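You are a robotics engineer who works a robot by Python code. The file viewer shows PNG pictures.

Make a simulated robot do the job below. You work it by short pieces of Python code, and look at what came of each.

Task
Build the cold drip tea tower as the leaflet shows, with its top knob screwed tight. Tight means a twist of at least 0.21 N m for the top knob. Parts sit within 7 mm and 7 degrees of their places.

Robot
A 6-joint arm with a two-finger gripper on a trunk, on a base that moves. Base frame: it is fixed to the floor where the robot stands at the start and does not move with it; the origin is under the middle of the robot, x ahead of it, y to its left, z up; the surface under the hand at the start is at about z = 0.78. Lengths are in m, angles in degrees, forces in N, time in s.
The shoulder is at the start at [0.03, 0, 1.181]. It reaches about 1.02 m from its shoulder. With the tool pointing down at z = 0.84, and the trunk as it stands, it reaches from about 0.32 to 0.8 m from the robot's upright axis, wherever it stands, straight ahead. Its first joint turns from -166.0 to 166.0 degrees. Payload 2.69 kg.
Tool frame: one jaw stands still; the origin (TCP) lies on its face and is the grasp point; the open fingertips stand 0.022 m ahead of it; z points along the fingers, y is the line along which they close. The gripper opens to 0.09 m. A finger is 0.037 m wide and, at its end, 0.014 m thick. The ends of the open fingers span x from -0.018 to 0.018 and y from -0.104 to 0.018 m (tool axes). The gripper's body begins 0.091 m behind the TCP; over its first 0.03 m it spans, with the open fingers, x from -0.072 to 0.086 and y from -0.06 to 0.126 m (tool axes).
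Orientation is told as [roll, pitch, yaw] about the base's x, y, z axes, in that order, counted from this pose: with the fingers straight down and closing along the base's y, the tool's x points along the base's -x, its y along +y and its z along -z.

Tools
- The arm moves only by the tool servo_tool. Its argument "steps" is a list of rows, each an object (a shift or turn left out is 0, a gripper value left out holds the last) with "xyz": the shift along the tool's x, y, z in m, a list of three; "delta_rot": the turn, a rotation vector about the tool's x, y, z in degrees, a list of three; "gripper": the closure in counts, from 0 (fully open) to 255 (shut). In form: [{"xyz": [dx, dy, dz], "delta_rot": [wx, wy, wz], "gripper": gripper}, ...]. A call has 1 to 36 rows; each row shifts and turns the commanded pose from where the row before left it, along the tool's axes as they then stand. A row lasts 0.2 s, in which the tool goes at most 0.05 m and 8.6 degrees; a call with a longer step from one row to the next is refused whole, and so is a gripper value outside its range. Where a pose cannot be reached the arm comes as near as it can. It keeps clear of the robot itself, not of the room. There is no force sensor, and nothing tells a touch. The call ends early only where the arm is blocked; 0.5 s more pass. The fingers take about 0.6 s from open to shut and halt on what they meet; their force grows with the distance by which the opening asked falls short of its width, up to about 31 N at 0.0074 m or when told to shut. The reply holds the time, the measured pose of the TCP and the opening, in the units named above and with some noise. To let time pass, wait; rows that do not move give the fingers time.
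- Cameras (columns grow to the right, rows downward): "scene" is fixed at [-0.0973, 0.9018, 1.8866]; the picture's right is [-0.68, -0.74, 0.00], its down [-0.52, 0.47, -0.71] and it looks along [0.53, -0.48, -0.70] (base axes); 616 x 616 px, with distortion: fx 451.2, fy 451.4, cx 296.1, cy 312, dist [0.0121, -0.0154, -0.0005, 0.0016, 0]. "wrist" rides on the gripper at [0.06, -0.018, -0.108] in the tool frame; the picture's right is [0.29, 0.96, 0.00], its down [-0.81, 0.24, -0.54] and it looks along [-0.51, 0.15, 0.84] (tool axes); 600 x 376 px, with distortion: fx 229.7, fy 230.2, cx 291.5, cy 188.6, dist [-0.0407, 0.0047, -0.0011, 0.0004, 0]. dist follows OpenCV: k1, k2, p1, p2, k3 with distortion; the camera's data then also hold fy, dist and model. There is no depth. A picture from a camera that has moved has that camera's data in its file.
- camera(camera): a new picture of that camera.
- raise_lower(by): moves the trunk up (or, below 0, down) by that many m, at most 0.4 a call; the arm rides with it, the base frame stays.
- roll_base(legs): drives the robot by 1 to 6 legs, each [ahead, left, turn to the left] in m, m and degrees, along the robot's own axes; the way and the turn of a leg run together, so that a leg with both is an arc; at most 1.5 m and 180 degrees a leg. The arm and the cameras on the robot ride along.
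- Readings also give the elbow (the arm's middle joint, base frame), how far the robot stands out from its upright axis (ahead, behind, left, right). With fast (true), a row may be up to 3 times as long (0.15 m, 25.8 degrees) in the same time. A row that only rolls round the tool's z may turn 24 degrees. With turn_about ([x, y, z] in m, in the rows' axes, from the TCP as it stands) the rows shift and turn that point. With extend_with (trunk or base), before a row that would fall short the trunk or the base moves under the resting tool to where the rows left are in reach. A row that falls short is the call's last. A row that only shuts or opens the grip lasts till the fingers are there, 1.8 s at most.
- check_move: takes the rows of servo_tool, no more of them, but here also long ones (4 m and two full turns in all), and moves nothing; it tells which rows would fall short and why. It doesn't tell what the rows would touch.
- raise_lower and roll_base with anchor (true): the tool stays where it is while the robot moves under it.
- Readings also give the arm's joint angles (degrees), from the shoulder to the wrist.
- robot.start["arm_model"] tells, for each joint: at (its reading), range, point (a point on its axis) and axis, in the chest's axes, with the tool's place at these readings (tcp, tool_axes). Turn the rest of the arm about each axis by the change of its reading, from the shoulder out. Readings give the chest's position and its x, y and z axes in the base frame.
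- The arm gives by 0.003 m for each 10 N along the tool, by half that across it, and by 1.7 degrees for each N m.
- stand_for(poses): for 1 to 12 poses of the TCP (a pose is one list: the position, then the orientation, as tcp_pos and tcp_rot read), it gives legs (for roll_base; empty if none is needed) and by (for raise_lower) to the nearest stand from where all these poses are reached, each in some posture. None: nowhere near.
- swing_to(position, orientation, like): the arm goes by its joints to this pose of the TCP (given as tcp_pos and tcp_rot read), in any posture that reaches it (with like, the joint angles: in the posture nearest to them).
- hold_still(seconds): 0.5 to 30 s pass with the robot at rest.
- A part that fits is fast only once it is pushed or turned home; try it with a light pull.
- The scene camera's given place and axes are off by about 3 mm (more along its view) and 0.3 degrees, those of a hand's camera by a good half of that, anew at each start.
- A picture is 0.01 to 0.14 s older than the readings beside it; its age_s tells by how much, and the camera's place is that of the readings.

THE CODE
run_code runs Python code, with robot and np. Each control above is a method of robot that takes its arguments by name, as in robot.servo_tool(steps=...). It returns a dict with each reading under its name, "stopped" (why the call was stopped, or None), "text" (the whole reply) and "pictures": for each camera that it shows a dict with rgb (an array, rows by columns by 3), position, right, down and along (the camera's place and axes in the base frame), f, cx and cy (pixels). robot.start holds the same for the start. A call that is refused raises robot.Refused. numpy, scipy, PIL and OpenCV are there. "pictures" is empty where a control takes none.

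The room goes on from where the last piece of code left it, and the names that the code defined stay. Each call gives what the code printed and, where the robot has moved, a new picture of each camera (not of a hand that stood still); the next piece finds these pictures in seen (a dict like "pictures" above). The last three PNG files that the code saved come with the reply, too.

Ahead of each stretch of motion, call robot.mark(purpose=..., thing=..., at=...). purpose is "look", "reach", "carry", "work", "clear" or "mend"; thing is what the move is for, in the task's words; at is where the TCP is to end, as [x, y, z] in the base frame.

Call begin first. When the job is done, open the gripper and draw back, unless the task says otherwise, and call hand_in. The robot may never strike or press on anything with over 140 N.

Request:
begin()

```text
The code runs in /workdir/runs/start0.
t: 0.0
tcp_pos: [0.3281, -0.2884, 1.0764]
tcp_rot: [0.1, 0.1, -0.1]
grip_width: 0.0899
joint angles: [44.1, 13.3, 0.0, 124.5, 0.0, 42.2, -44.1]
elbow: [0.1268, -0.0934, 1.5673]
trunk travel left (down, up): [-0.25, 0.29]
robot x, y, heading: [-0.001, 0.0018, 0.5]
stands out: [0.423, 0.27, 0.27, 0.396]
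chest position: [0.0022, -0.0014, 1.1809]
chest axes: [[1.0, 0.0, -0.0018], [0.0, 1.0, 0.0013], [0.0018, -0.0013, 1.0]]
at 0 s; pictures: scene, wrist
```

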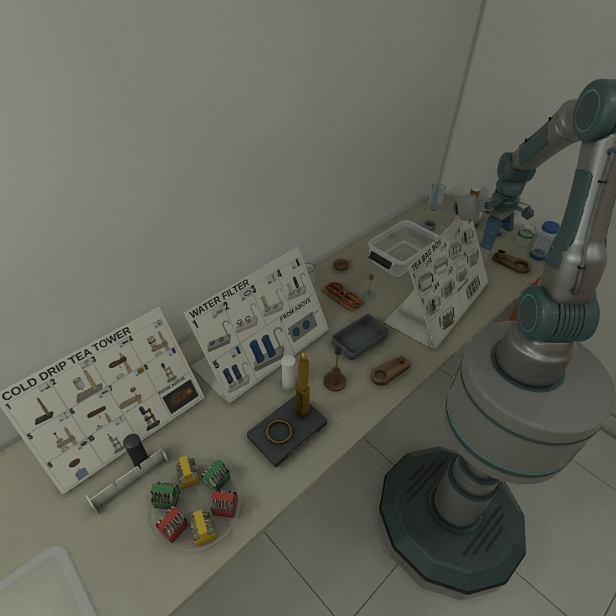

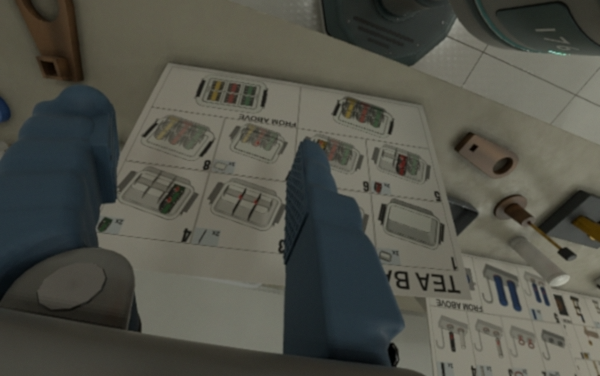

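```python
from PIL import Image
import cv2, json
s=robot.start
print({k:v for k,v in s.items() if k not in('pictures',)})
for k,p in s['pictures'].items():
    print(k,{a:b for a,b in p.items() if a!='rgb'})
def crop(rgb,box,z,name):
    im=Image.fromarray(np.asarray(rgb).astype('uint8')).crop(box)
    im=im.resize((int(im.width*z),int(im.height*z)),Image.BICUBIC)
    im.save(name)
rgb=s['pictures']['scene']['rgb']
crop(rgb,(0,295,215,505),5,'a.png')
crop(rgb,(230,230,440,480),4.5,'b.png')
crop(rgb,(400,160,600,330),5.5,'c.png')
```

```text
{'stopped': None, 'text': 't: 0.0\ntcp_pos: [0.3281, -0.2884, 1.0764]\ntcp_rot: [0.1, 0.1, -0.1]\ngrip_width: 0.0899\njoint angles: [44.1, 13.3, 0.0, 124.5, 0.0, 42.2, -44.1]\nelbow: [0.1268, -0.0934, 1.5673]\ntrunk travel left (down, up): [-0.25, 0.29]\nrobot x, y, heading: [-0.001, 0.0018, 0.5]\nstands out: [0.423, 0.27, 0.27, 0.396]\nchest position: [0.0022, -0.0014, 1.1809]\nchest axes: [[1.0, 0.0, -0.0018], [0.0, 1.0, 0.0013], [0.0018, -0.0013, 1.0]]', 't': 0.0, 'tcp_pos': [0.3281, -0.2884, 1.0764], 'tcp_rot': [0.1, 0.1, -0.1], 'grip_width': 0.0899, 'joint angles': [44.1, 13.3, 0.0, 124.5, 0.0, 42.2, -44.1], 'elbow': [0.1268, -0.0934, 1.5673], 'trunk travel left (down, up)': [-0.25, 0.29], 'robot x, y, heading': [-0.001, 0.0018, 0.5], 'stands out': [0.423, 0.27, 0.27, 0.396], 'chest position': [0.0022, -0.0014, 1.1809], 'chest axes': [[1.0, 0.0, -0.0018], [0.0, 1.0, 0.0013], [0.0018, -0.0013, 1.0]], 'arm_model': {'at': [44.09, 13.27, 0.0, 124.49, 0.02, 42.19, -44.1], 'range': [[-164.0, 164.0], [-84.0, 118.0], [0.0, 0.0], [2.0, 147.0], [-164.0, 164.0], [-115.0, 115.0], [-172.0, 172.0]], 'point': [[0.0282, 0.0013, -0.1724], [0.0279, 0.0016, 0.0007], [0.0478, -0.0177, 0.1192], [0.1218, -0.0895, 0.3867], [0.2008, -0.166, 0.3248], [0.324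, -0.2853, 0.1367], [0.3242, -0.2854, 0.0667]], 'axis': [[0.0018, -0.0013, -1.0], [0.6957, 0.7183, 0.0003], [0.0, 0.0, 0.0], [0.6957, 0.7183, 0.0003], [0.4842, -0.4687, -0.7389], [0.6959, 0.7181, 0.0005], [0.0025, -0.0018, -1.0]], 'slides': [False, False, False, False, False, False, False], 'tcp': [0.3246, -0.2857, -0.1013], 'tool_axes': [[-1.0, -0.0001, -0.0025], [-0.0001, 1.0, -0.0018], [0.0025, -0.0018, -1.0]]}}
scene {'position': array([-0.0973,  0.9018,  1.8866]), 'right': array([-0.6761, -0.7368,  0.    ]), 'down': array([-0.5162,  0.4737, -0.7135]), 'along': array([ 0.5257, -0.4824, -0.7006]), 'f': 451.2, 'cx': 296.1, 'cy': 312.0, 'fy': 451.4, 'dist': array([ 0.0121, -0.0154, -0.0005,  0.0016,  0.    ]), 'model': 'radial', 'age_s': 0.075}
wrist {'position': array([ 0.2681, -0.3062,  1.1851]), 'right': array([-2.871e-01,  9.579e-01, -1.000e-04]), 'down': array([0.8094, 0.2426, 0.5348]), 'along': array([ 0.5123,  0.1534, -0.8449]), 'f': 229.7, 'cx': 291.5, 'cy': 188.6, 'fy': 230.2, 'dist': array([-0.0407,  0.0047, -0.0011,  0.0004,  0.    ]), 'model': 'radial', 'age_s': 0.037}
at 0 s; pictures: a.png, b.png, c.png
```

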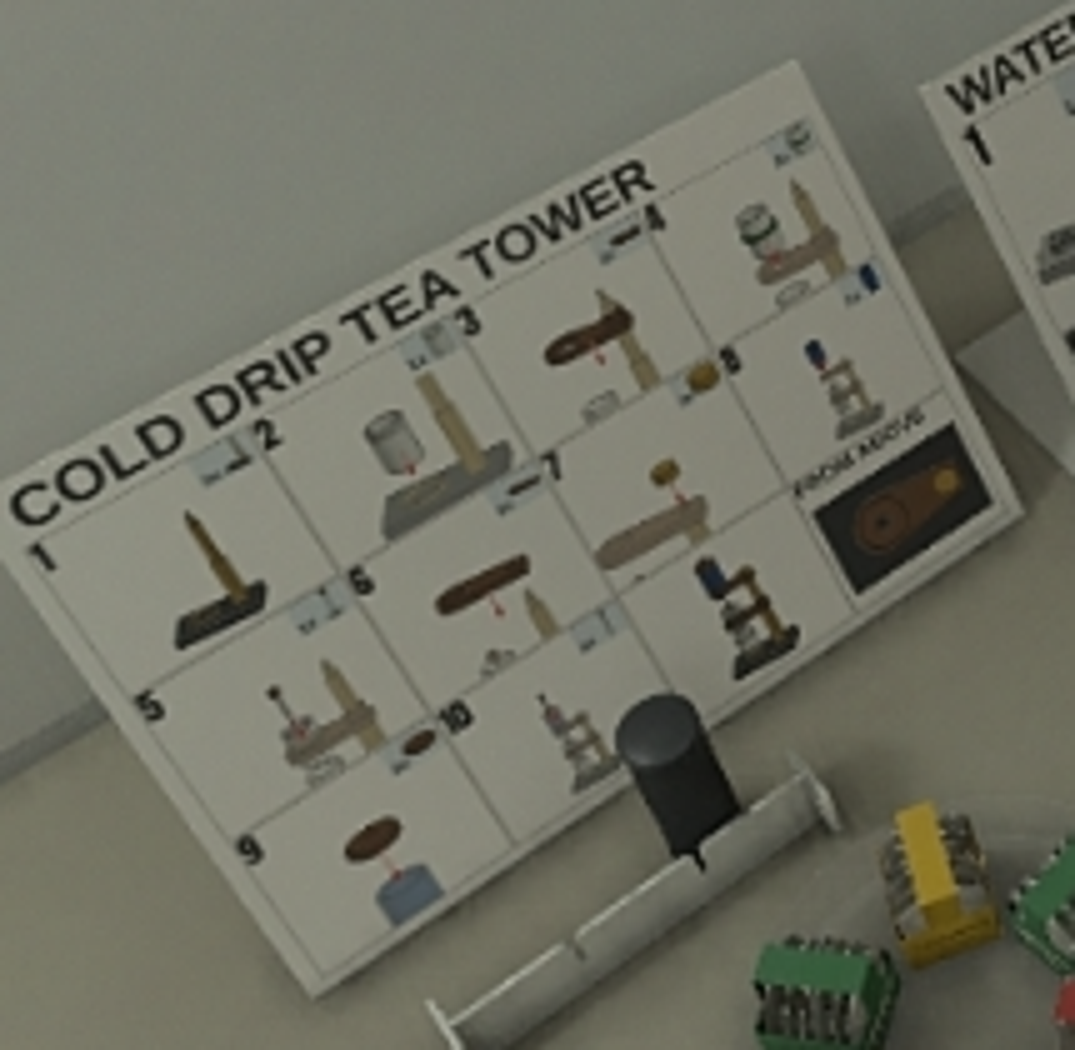

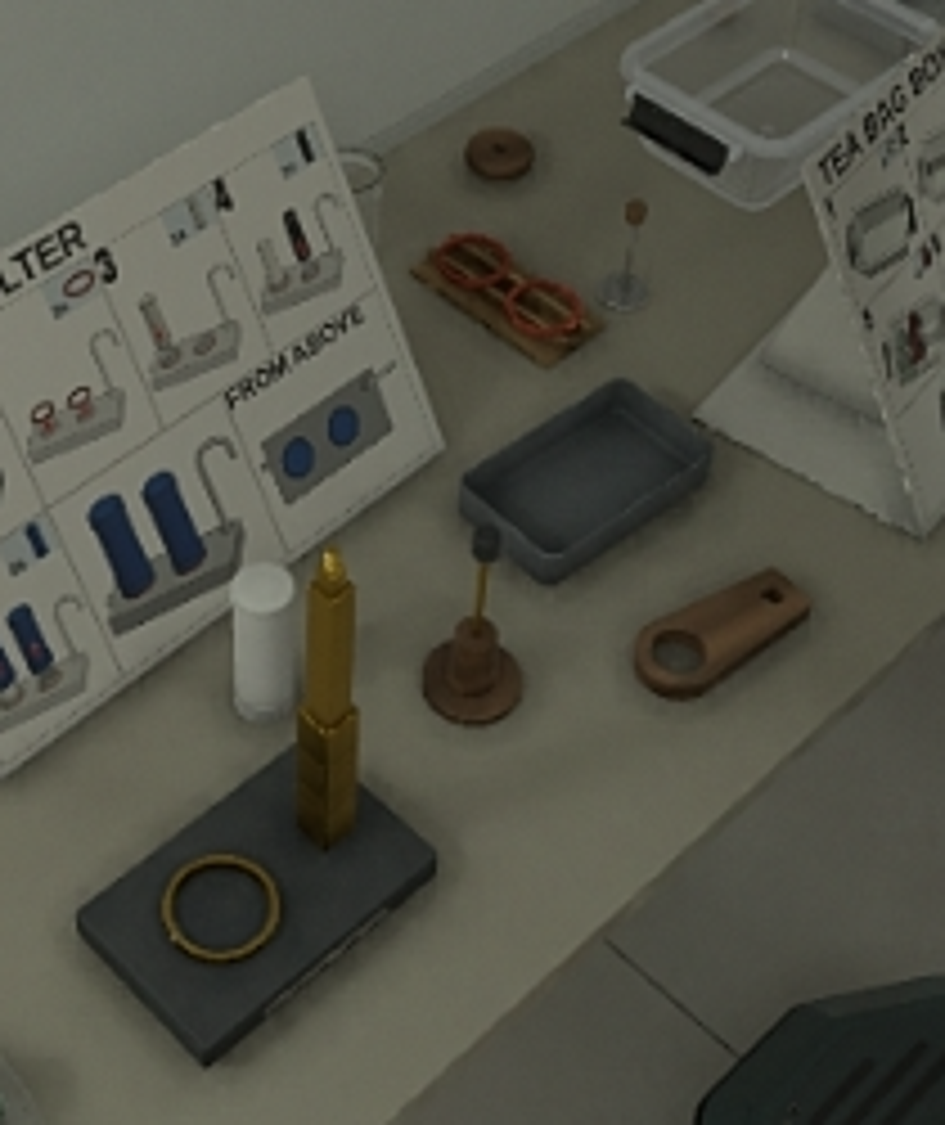

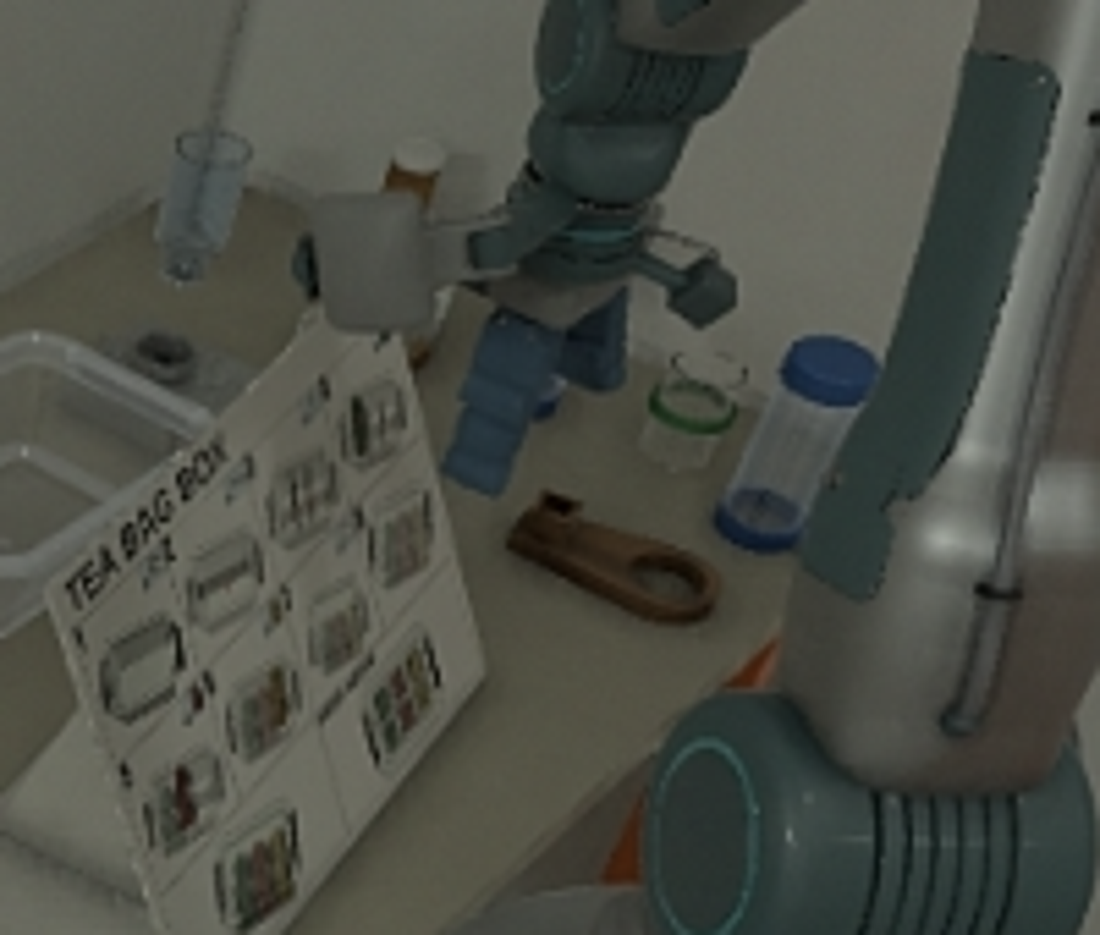

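```python
from scipy.spatial.transform import Rotation as Rot
def avg(cam,n=8):
    ps=[robot.camera(camera=cam)['pictures'][cam] for _ in range(n)]
    p=dict(ps[-1]); p['rgb']=np.mean([q['rgb'].astype(float) for q in ps],0)
    for k in('position','right','down','along'): p[k]=np.mean([q[k] for q in ps],0)
    return p
def KD(p): return np.array([[p['f'],0,p['cx']],[0,p['fy'],p['cy']],[0,0,1.]]),np.array(p['dist'],float)
def RM(p): return np.array([p['right'],p['down'],p['along']])
def ray(p,uv):
    K,D=KD(p); n=cv2.undistortPointsIter(np.array(uv,float).reshape(-1,1,2),K,D,None,None,(3,50,1e-9)).reshape(-1,2)
    d=np.c_[n,np.ones(len(n))]@RM(p); d/=np.linalg.norm(d,axis=1)[:,None]
    return d[0] if np.ndim(uv)==1 else d
def onz(p,uv,z):
    d=ray(p,uv); o=np.array(p['position'])
    t=(z-o[2])/d[...,2]
    return o+d*np.asarray(t)[...,None]
def proj(p,X):
    K,D=KD(p); Xc=(np.array(X,float).reshape(-1,3)-p['position'])@RM(p).T
    uv=cv2.projectPoints(Xc,np.zeros(3),np.zeros(3),K,D)[0].reshape(-1,2)
    return uv[0] if np.ndim(X)==1 else uv
def tri(obs):
    A=np.zeros((3,3));b=np.zeros(3)
    for p,uv in obs:
        d=ray(p,uv);M=np.eye(3)-np.outer(d,d);A+=M;b+=M@p['position']
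    X=np.linalg.solve(A,b)
    return X,[np.round(proj(p,X)-uv,1) for p,uv in obs]
from PIL import ImageDraw
def zoom(p,box,z,name,gain=1.5,grid=10,pts=None):
    rgb=p['rgb'] if isinstance(p,dict) else p
    a=np.clip(np.asarray(rgb,float)*gain,0,255).astype('uint8')
    im=Image.fromarray(a).crop(box); im=im.resize((int(im.width*z),int(im.height*z)),Image.BICUBIC)
    d=ImageDraw.Draw(im)
    if grid:
        for u in range(-(-box[0]//grid)*grid,box[2],grid):
            x=(u-box[0]+.5)*z; d.line([x,0,x,6],fill='yellow'); d.text((x+1,6),str(u),fill='yellow')
        for v in range(-(-box[1]//grid)*grid,box[3],grid):
            y=(v-box[1]+.5)*z; d.line([0,y,6,y],fill='yellow'); d.text((7,y-4),str(v),fill='yellow')
    if pts is not None:
        for u,v in np.reshape(pts,(-1,2)):
            x=(u-box[0]+.5)*z;y=(v-box[1]+.5)*z; d.ellipse([x-1.2,y-1.2,x+1.2,y+1.2],fill='red')
    im.save(name); return im
S0=avg('scene',12); W0=avg('wrist',6)
src=np.float32([[-25/5,295+487/5],[795/5,295+60/5],[1025/5,295+513/5],[313/5,295+998/5]])
H=cv2.getPerspectiveTransform(src,np.float32([[0,0],[1400,0],[1400,950],[0,950]]))
w=cv2.warpPerspective(S0['rgb'].astype('float32'),H,(1400,950),flags=cv2.INTER_LANCZOS4)
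Image.fromarray(np.clip(w*1.8,0,255).astype('uint8')).save('a.png')
zoom(S0,(0,0,616,616),2,'b.png',grid=50)
zoom(W0,(0,0,600,376),2.2,'c.png',grid=50)
for n,uv,z in [('base ring',(279,432),.8),('post',(303,415),.8),('shelf',(391,370),.79),('shelf2',(511,262),.79),('plunger',(335,381),.78),('lid',(341,264),.79),('needle',(369,295),.78),('tank',(538,254),.78),('basket',(524,243),.78),('carafe',(308,285),.78),('leafBL',(62,494),.78),('leafBR',(205,398),.78),('tea box BL',(435,349),.78),('tea box BR',(488,283),.78),('wfBL',(228,403),.78),('wfBR',(328,330),.78),('edge',(320,478),.78),('edge',(438,368),.78),('knob?',(474,222),.78)]:
    print(n,np.round(onz(S0,uv,z),3))
print(robot.hold_still.__doc__)
```

```text
base ring [0.408 0.501 0.8  ]
post [0.403 0.417 0.8  ]
shelf [0.342 0.104 0.79 ]
shelf2 [ 0.365 -0.657  0.79 ]
plunger [0.434 0.255 0.78 ]
lid [ 0.804 -0.162  0.79 ]
needle [ 0.619 -0.115  0.78 ]
tank [ 0.322 -0.798  0.78 ]
basket [ 0.397 -0.827  0.78 ]
carafe [0.809 0.01  0.78 ]
leafBL [0.651 1.004 0.78 ]
leafBR [0.649 0.58  0.78 ]
tea box BL [ 0.305 -0.075  0.78 ]
tea box BR [ 0.363 -0.492  0.78 ]
wfBL [0.589 0.541 0.78 ]
wfBR [0.597 0.119 0.78 ]
edge [0.248 0.503 0.78 ]
edge [ 0.253 -0.017  0.78 ]
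knob? [ 0.621 -0.813  0.78 ]
None
at 0 s; pictures: a.png, b.png, c.png
```

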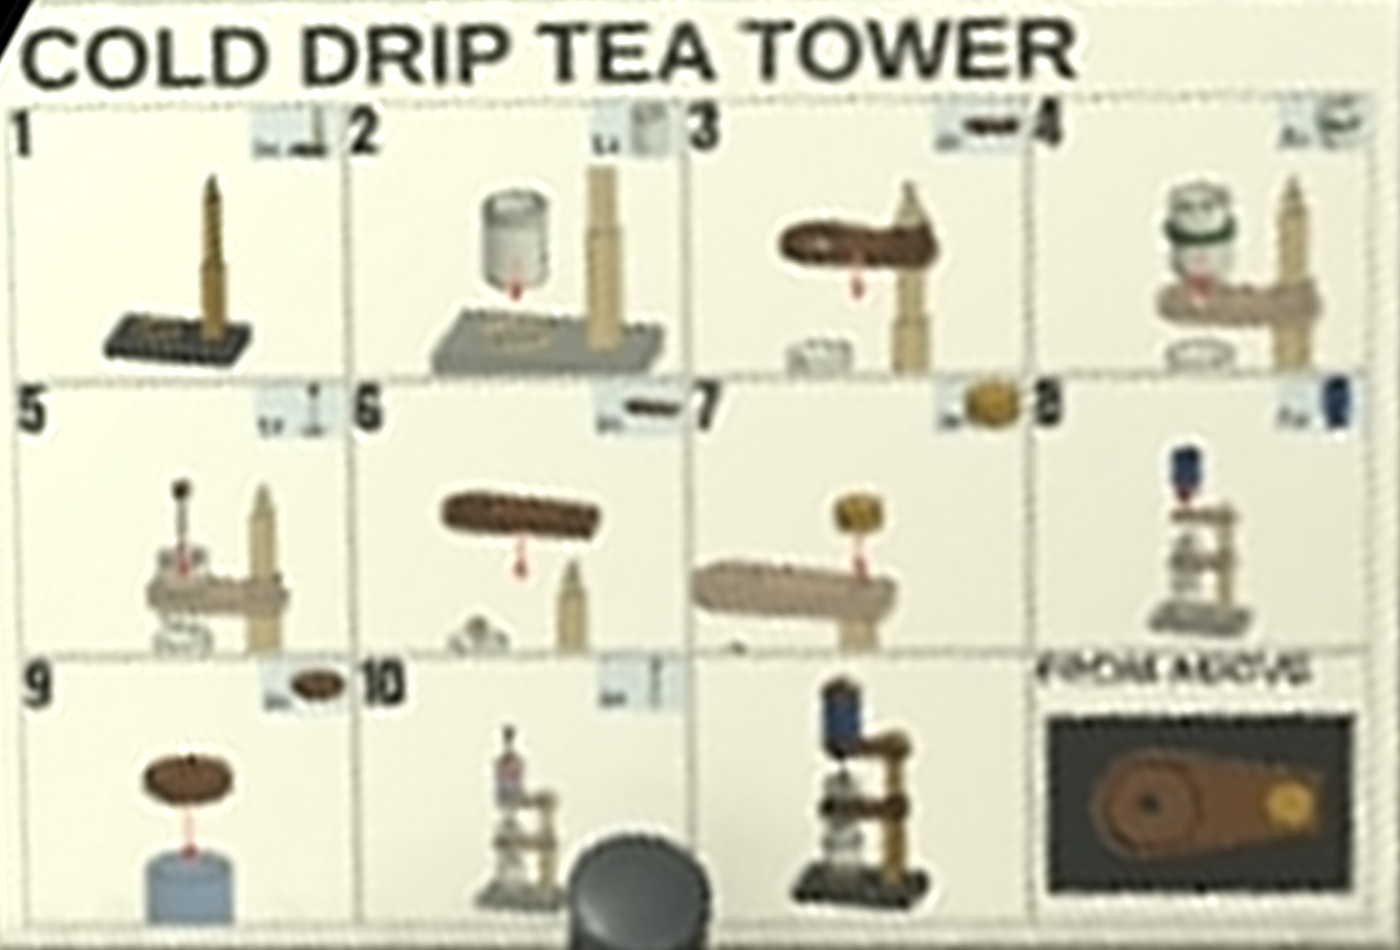

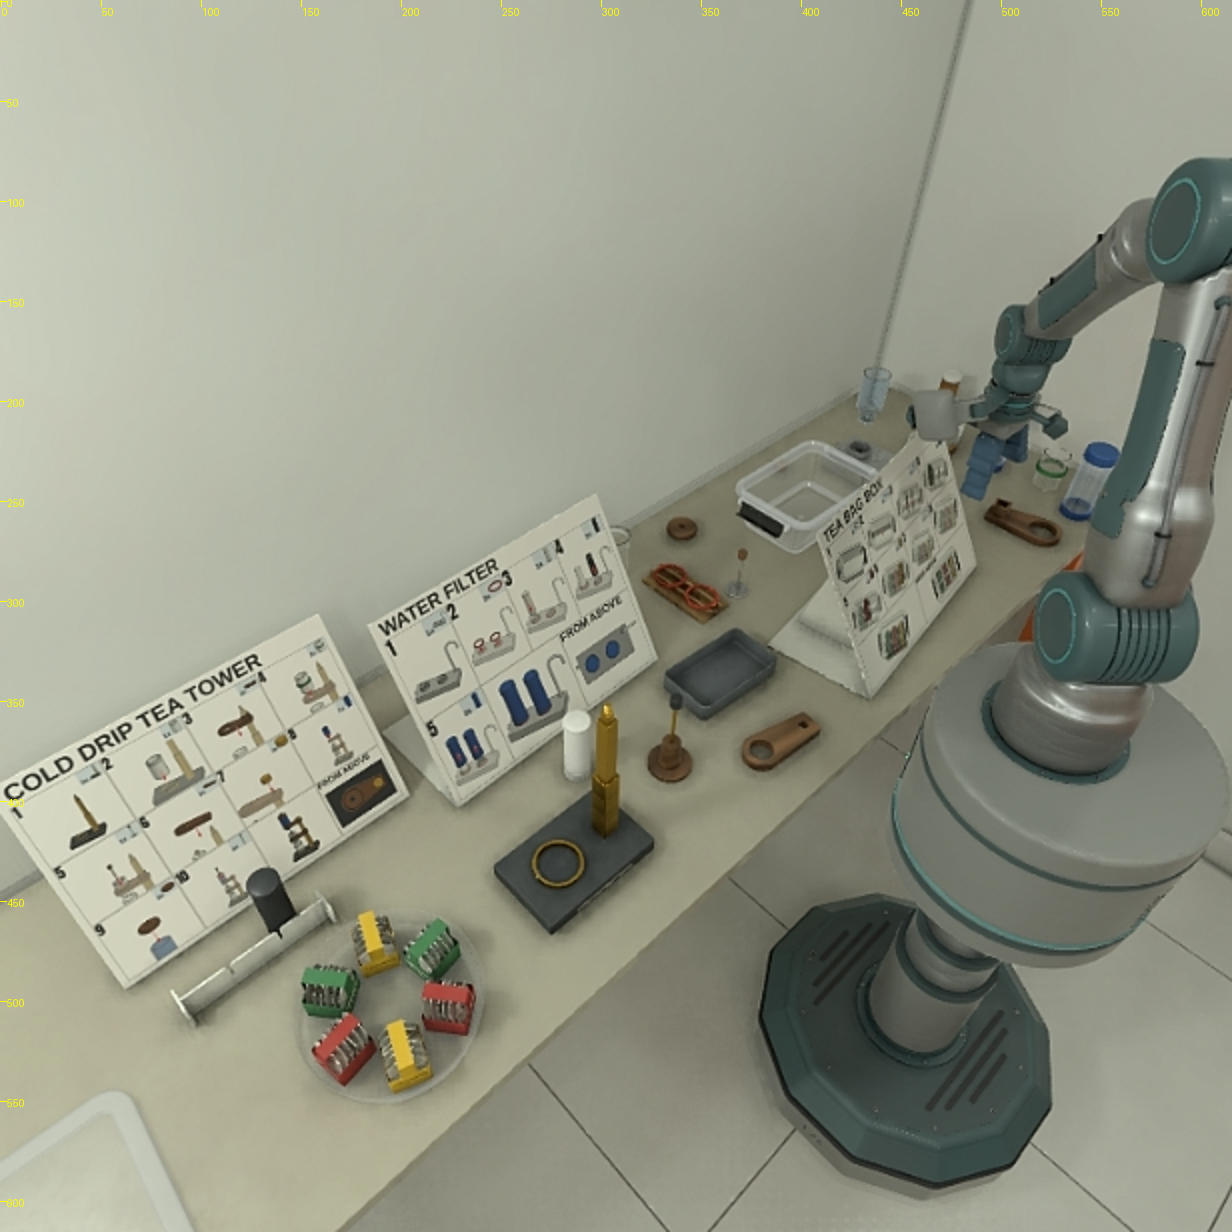

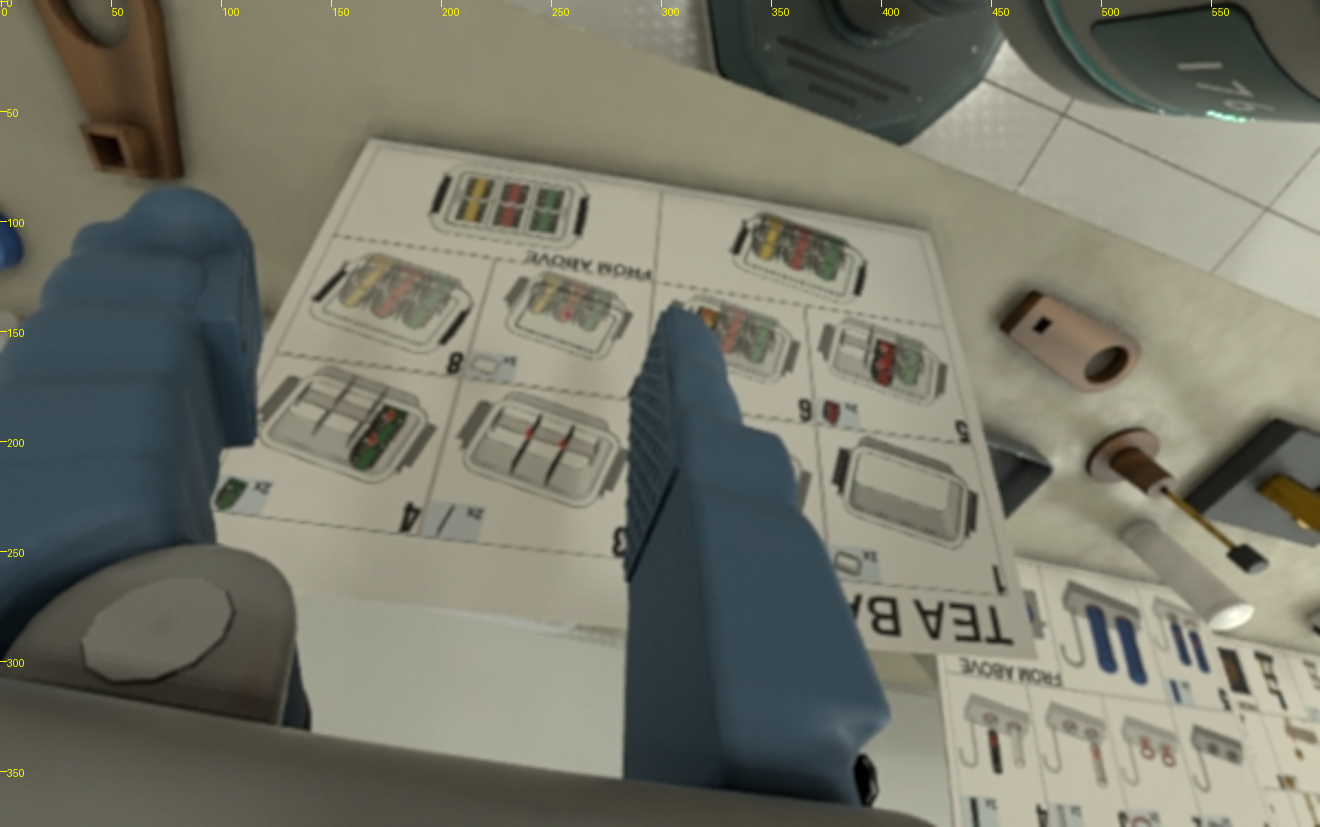

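```python
zoom(S0,(410,170,570,290),8,'a.png',gain=1.7)
zoom(S0,(290,240,400,330),11,'b.png',gain=1.7)
zoom(S0,(240,335,420,475),7,'c.png',gain=1.7)
```

```text
at 0 s; pictures: a.png, b.png, c.png
```

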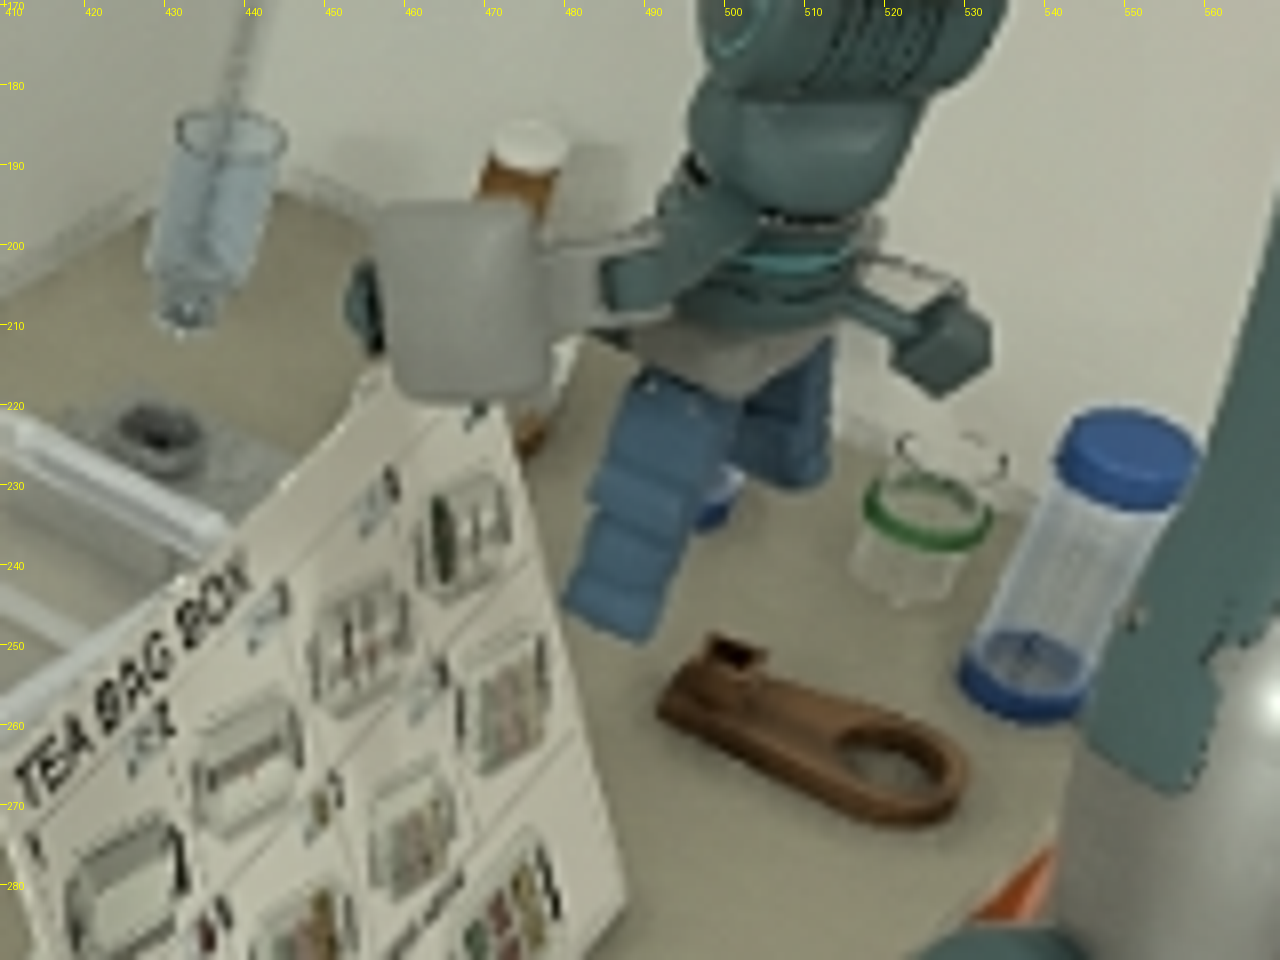

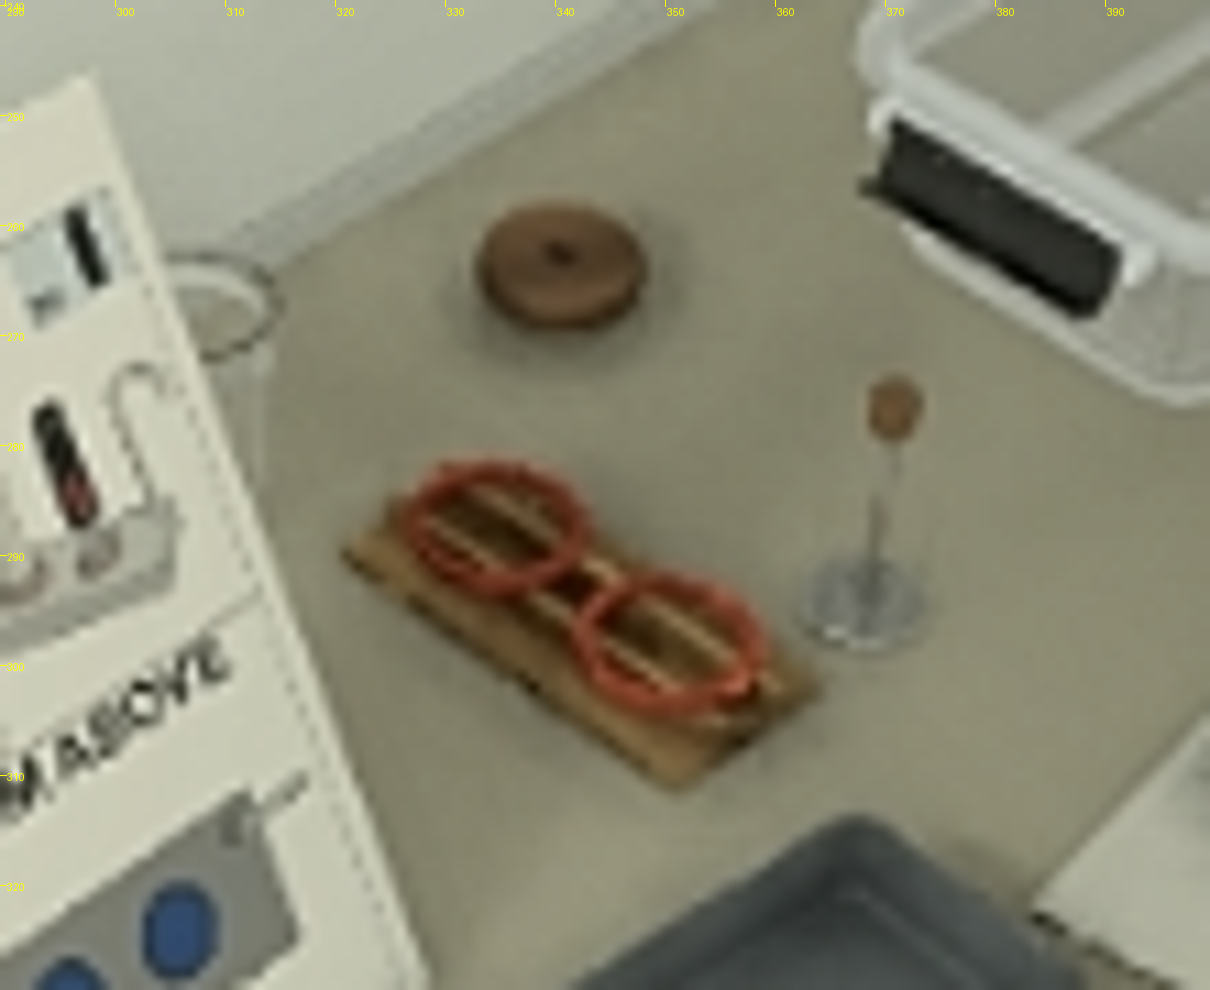

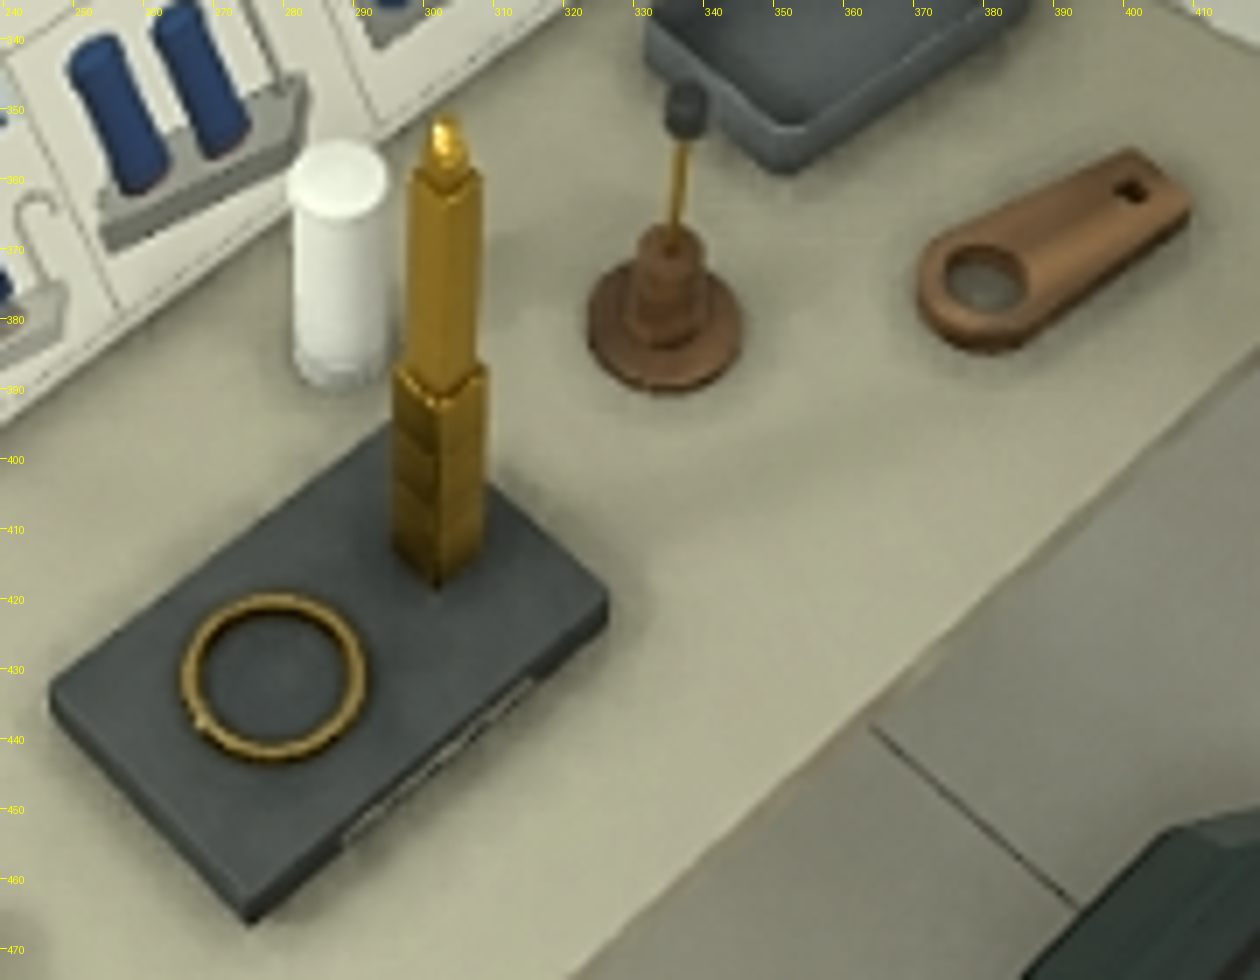

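```python
print('tb top-left',tri([(S0,(409.5,272.5)),(W0,(470,298))]))
print('tb BL',tri([(S0,(434,348.5)),(W0,(423,104))]))
print('tb BR',tri([(S0,(488,282)),(W0,(168,63))]))
print('needle knob',tri([(S0,(337.5,350)),(W0,(566.5,253.5))]))
print('white top',tri([(S0,(288,360)),(W0,(560,280))]))
print('sh2 sq',tri([(S0,(501,251)),(W0,(49,67))]))
print('sh1 sq',tri([(S0,(401,361.5)),(W0,(473.5,147.5))]))
print('sh1 hole',tri([(S0,(380,374.5)),(W0,(503,165))]))
for z in (.83,.85,.87): print('carafe',z,onz(S0,(307,267),z))
for z in (1.0,1.03,1.06): print('wf TR',z,onz(S0,(297.7,246),z), 'TL',onz(S0,(184,312),z),'post',onz(S0,(303,351),z))
for z in (.78,.8,.82): print('tank',z,onz(S0,(432.5,209),z))
for z in (.88,.9,.92): print('tanktop',z,onz(S0,(438,186.5),z))
print('corner',onz(S0,(440,195),.78), onz(S0,(320,262),.78), onz(S0,(535,230),.78))
for z in (0,.2,.4,.6): print('orange',z,onz(S0,(538,281),z),onz(S0,(513,315),z))
AM=s['arm_model']
def Rpy(r):  # tool axes (columns) in base
    return Rot.from_euler('xyz',r,degrees=True).as_matrix()@np.diag([-1,1,-1.])
print(Rpy(s['tcp_rot']))
print(robot.stand_for(poses=[[0.79,0.05,0.83,0,0,0],[0.41,0.5,0.85,0,0,0]]))
```

```text
tb top-left (array([ 0.43865826, -0.04267589,  1.03707816]), [array([-0.2, -0.5]), array([ 0.4, -1.5])])
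tb BL (array([ 0.29448425, -0.06740572,  0.78856327]), [array([2.9, 1.8]), array([-1.7,  6.4])])
tb BR (array([ 0.35051043, -0.47708202,  0.79693788]), [array([2.2, 0.9]), array([1.1, 6. ])])
needle knob (array([0.4277954 , 0.25670383, 0.92098819]), [array([1.6, 2.1]), array([-1.2,  3.9])])
white top (array([0.50895948, 0.37116354, 0.89796844]), [array([1.4, 2.2]), array([-0.8,  3.3])])
sh2 sq (array([ 0.39338185, -0.62048901,  0.84079296]), [array([2.6, 1. ]), array([2.9, 7.9])])
sh1 sq (array([0.33035571, 0.06152277, 0.79801642]), [array([2.2, 1.7]), array([-1.5,  4.5])])
sh1 hole (array([0.34283267, 0.14676735, 0.79557923]), [array([2.1, 1.8]), array([-1.5,  4. ])])
carafe 0.83 [ 0.84403565 -0.01698214  0.83      ]
carafe 0.85 [8.2621745e-01 4.0915829e-04 8.5000000e-01]
carafe 0.87 [0.80839925 0.01780045 0.87      ]
wf TR 1.0 [0.79292262 0.07781435 1.        ] TL [0.78059733 0.52313263 1.        ] post [0.45027511 0.37520785 1.        ]
wf TR 1.03 [0.76280004 0.10569566 1.03      ] TL [0.7508918  0.53594565 1.03      ] post [0.43174674 0.39302622 1.03      ]
wf TR 1.06 [0.73267746 0.13357697 1.06      ] TL [0.72118628 0.54875866 1.06      ] post [0.41321837 0.41084458 1.06      ]
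tank 0.78 [ 0.8061237  -0.76789552  0.78      ]
tank 0.8 [ 0.78979578 -0.73771848  0.8       ]
tank 0.82 [ 0.77346786 -0.70754144  0.82      ]
tanktop 0.88 [ 0.8173428  -0.78866706  0.88      ]
tanktop 0.9 [ 0.79916988 -0.75507939  0.9       ]
tanktop 0.92 [ 0.78099697 -0.72149173  0.92      ]
corner [ 0.85493794 -0.8964057   0.78      ] [ 0.87659844 -0.1197507   0.78      ] [ 0.41151246 -0.94921186  0.78      ]
orange 0 [ 0.48211478 -1.72550932  0.        ] [ 0.43381522 -1.32310632  0.        ]
orange 0.2 [ 0.42069055 -1.44698613  0.2       ] [ 0.37751126 -1.08724219  0.2       ]
orange 0.4 [ 0.35926631 -1.16846293  0.4       ] [ 0.32120731 -0.85137807  0.4       ]
orange 0.6 [ 0.29784208 -0.88993973  0.6       ] [ 0.26490335 -0.61551394  0.6       ]
[[-0.99999695  0.00174837 -0.00174228]
 [ 0.00174533  0.99999695  0.00174837]
 [ 0.00174533  0.00174533 -0.99999695]]
{'stopped': None, 'text': 'legs: [[0.15, 0.075, 0.0]]\nby: 0.1', 'legs': [[0.15, 0.075, 0.0]], 'by': 0.1, 'pictures': {}}
at 0 s; pictures: scene, wrist
```

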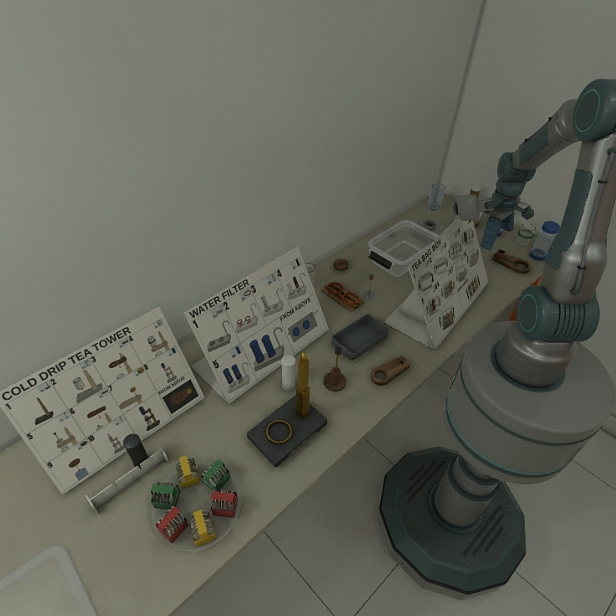

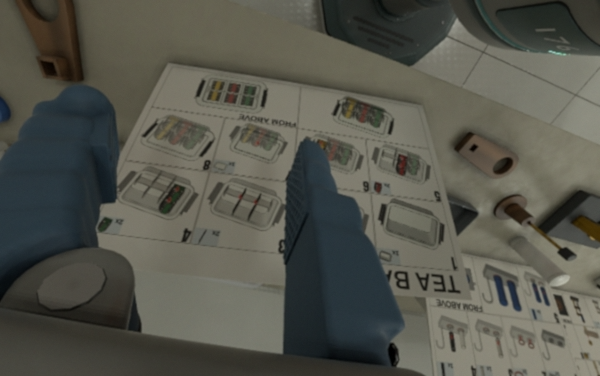

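```python
from scipy.spatial.transform import Slerp
from scipy.interpolate import CubicSpline, PchipInterpolator
D0=np.diag([-1,1,-1.])
def rpy(R): return Rot.from_matrix(R@D0).as_euler('xyz',degrees=True)
ST={'r':s}
def upd(r):
    if 'tcp_pos' in r: ST['r']=r
    return r
def cur(): r=ST['r']; return np.array(r['tcp_pos'],float),Rpy(r['tcp_rot'])
def show(r=None):
    r=r or ST['r']
    print('t',r['t'],'pos',r['tcp_pos'],'rot',r['tcp_rot'],'w',r['grip_width'],'q',r['joint angles'],'stop',r['stopped'])
def asR(o): return np.array(o) if np.ndim(o)==2 else Rpy(o)
def plan(wps,v=0.04,w=7.0,blend=0.04,g=None,gspan=(0,1),g0=None,start=None,ease=True):
    p0,R0=start or cur()
    P=[p0]+[np.array(a,float) for a,b in wps]; Rs=[R0]
    for a,b in wps: Rs.append(Rs[-1] if b is None else asR(b))
    Rr=Rot.from_matrix(np.array(Rs)); P=np.array(P)
    c=[max(np.linalg.norm(P[i+1]-P[i])/v,np.degrees((Rr[i].inv()*Rr[i+1]).magnitude())/w,1e-3) for i in range(len(P)-1)]
    T=np.r_[0,np.cumsum(c)]; sl=Slerp(T,Rr)
    h=blend/v
    def at(t):
        hh=min(h,t,T[-1]-t); ts=np.clip(t+np.linspace(-hh,hh,9),0,T[-1])
        return np.array([np.interp(ts,T,P[:,k]).mean() for k in range(3)]),sl(ts).mean().as_matrix()
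    n=max(1,int(np.ceil(T[-1]+(1.6 if ease and T[-1]>1.5 else 0))))
    sp=np.ones(n)
    if ease and n>=4: sp[[0,-1]]=.45; sp[[1,-2]]=.8
    ts=np.cumsum(sp)/sp.sum()*T[-1]
    rows=[];pp,RR=p0,R0;poses=[]
    for i,t in enumerate(ts):
        p,R=at(min(t,T[-1]))
        row={'xyz':[float(x) for x in RR.T@(p-pp)],'delta_rot':[float(x) for x in Rot.from_matrix(RR.T@R).as_rotvec(degrees=True)]}
        if g is not None and (i+1)/n>=gspan[0]: row['gripper']=int(g)
        rows.append(row);pp,RR=p,R;poses.append((p,R))
    return rows,poses
def go(wps,check=True,**k):
    rows,poses=plan(wps,**k)
    for i in range(0,len(rows),36):
        r=upd(robot.servo_tool(steps=rows[i:i+36]))
        if r['stopped']: print(r['text']); break
    show(r); return r
def chk(wps,**k):
    rows,_=plan(wps,**k); print(len(rows),robot.check_move(steps=rows[:36])['text'])
PICS={}
def snap(name,n=5,cam='wrist'):
    rs=[robot.camera(camera=cam) for _ in range(n)]
    ps=[r['pictures'][cam] for r in rs]
    p=dict(ps[-1]); p['rgb']=np.mean([q['rgb'].astype(float) for q in ps],0)
    for k in('position','right','down','along'): p[k]=np.mean([q[k] for q in ps],0)
    if 'tcp_pos' in rs[-1]:
        p['tp']=np.mean([r['tcp_pos'] for r in rs],0); p['tR']=Rot.from_matrix([Rpy(r['tcp_rot']) for r in rs]).mean().as_matrix()
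        p['w']=np.mean([r['grip_width'] for r in rs]); p['sd']=np.std([r['tcp_pos'] for r in rs],0)
    else: p['keys']=list(rs[-1].keys())
    PICS[name]=p; return p
p=snap('w0'); print({k:v for k,v in p.items() if k!='rgb'})
wp=[([0.38,-0.27,1.13],[0,0,5]),([0.56,-0.19,1.15],[0,0,25])]
chk(wp)
robot.mark(purpose='reach',thing='carafe',at=[0.775,0.02,0.85])
r=go(wp); print(r['text'])
p=snap('w1'); zoom(p,(0,0,600,376),2.4,'a.png',grid=50)
S1=snap('s1',8,'scene'); zoom(S1,(400,160,580,300),7,'b.png',gain=1.7)
```

```text
{'position': array([ 0.2681, -0.3062,  1.1851]), 'right': array([-2.871e-01,  9.579e-01, -1.000e-04]), 'down': array([0.8094, 0.2426, 0.5348]), 'along': array([ 0.5123,  0.1534, -0.8449]), 'f': 229.7, 'cx': 291.5, 'cy': 188.6, 'fy': 230.2, 'dist': array([-0.0407,  0.0047, -0.0011,  0.0004,  0.    ]), 'model': 'radial', 'age_s': 0.037, 'keys': ['stopped', 'text', 'taken', 'pictures']}
9 every row is in reach
t 2.4 pos [0.5593, -0.1893, 1.1492] rot [0.0, 0.3, 25.0] w 0.0899 q [19.7, 25.5, 0.0, 92.4, -0.3, 62.2, -44.5] stop None
t: 2.4
tcp_pos: [0.5593, -0.1893, 1.1492]
tcp_rot: [0.0, 0.3, 25.0]
grip_width: 0.0899
joint angles: [19.7, 25.5, 0.0, 92.4, -0.3, 62.2, -44.5]
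elbow: [0.2281, -0.0732, 1.5317]
joints allow a turn about the tool's z of: [210.0, -120.0]
trunk travel left (down, up): [-0.25, 0.29]
robot x, y, heading: [-0.001, 0.0018, 0.5]
stands out: [0.621, 0.27, 0.27, 0.295]
chest position: [0.0027, 0.0001, 1.1809]
chest axes: [[1.0, 0.0, -0.003], [0.0, 1.0, 0.0008], [0.003, -0.0008, 1.0]]
at 2 s; pictures: scene, wrist, a.png, b.png
```

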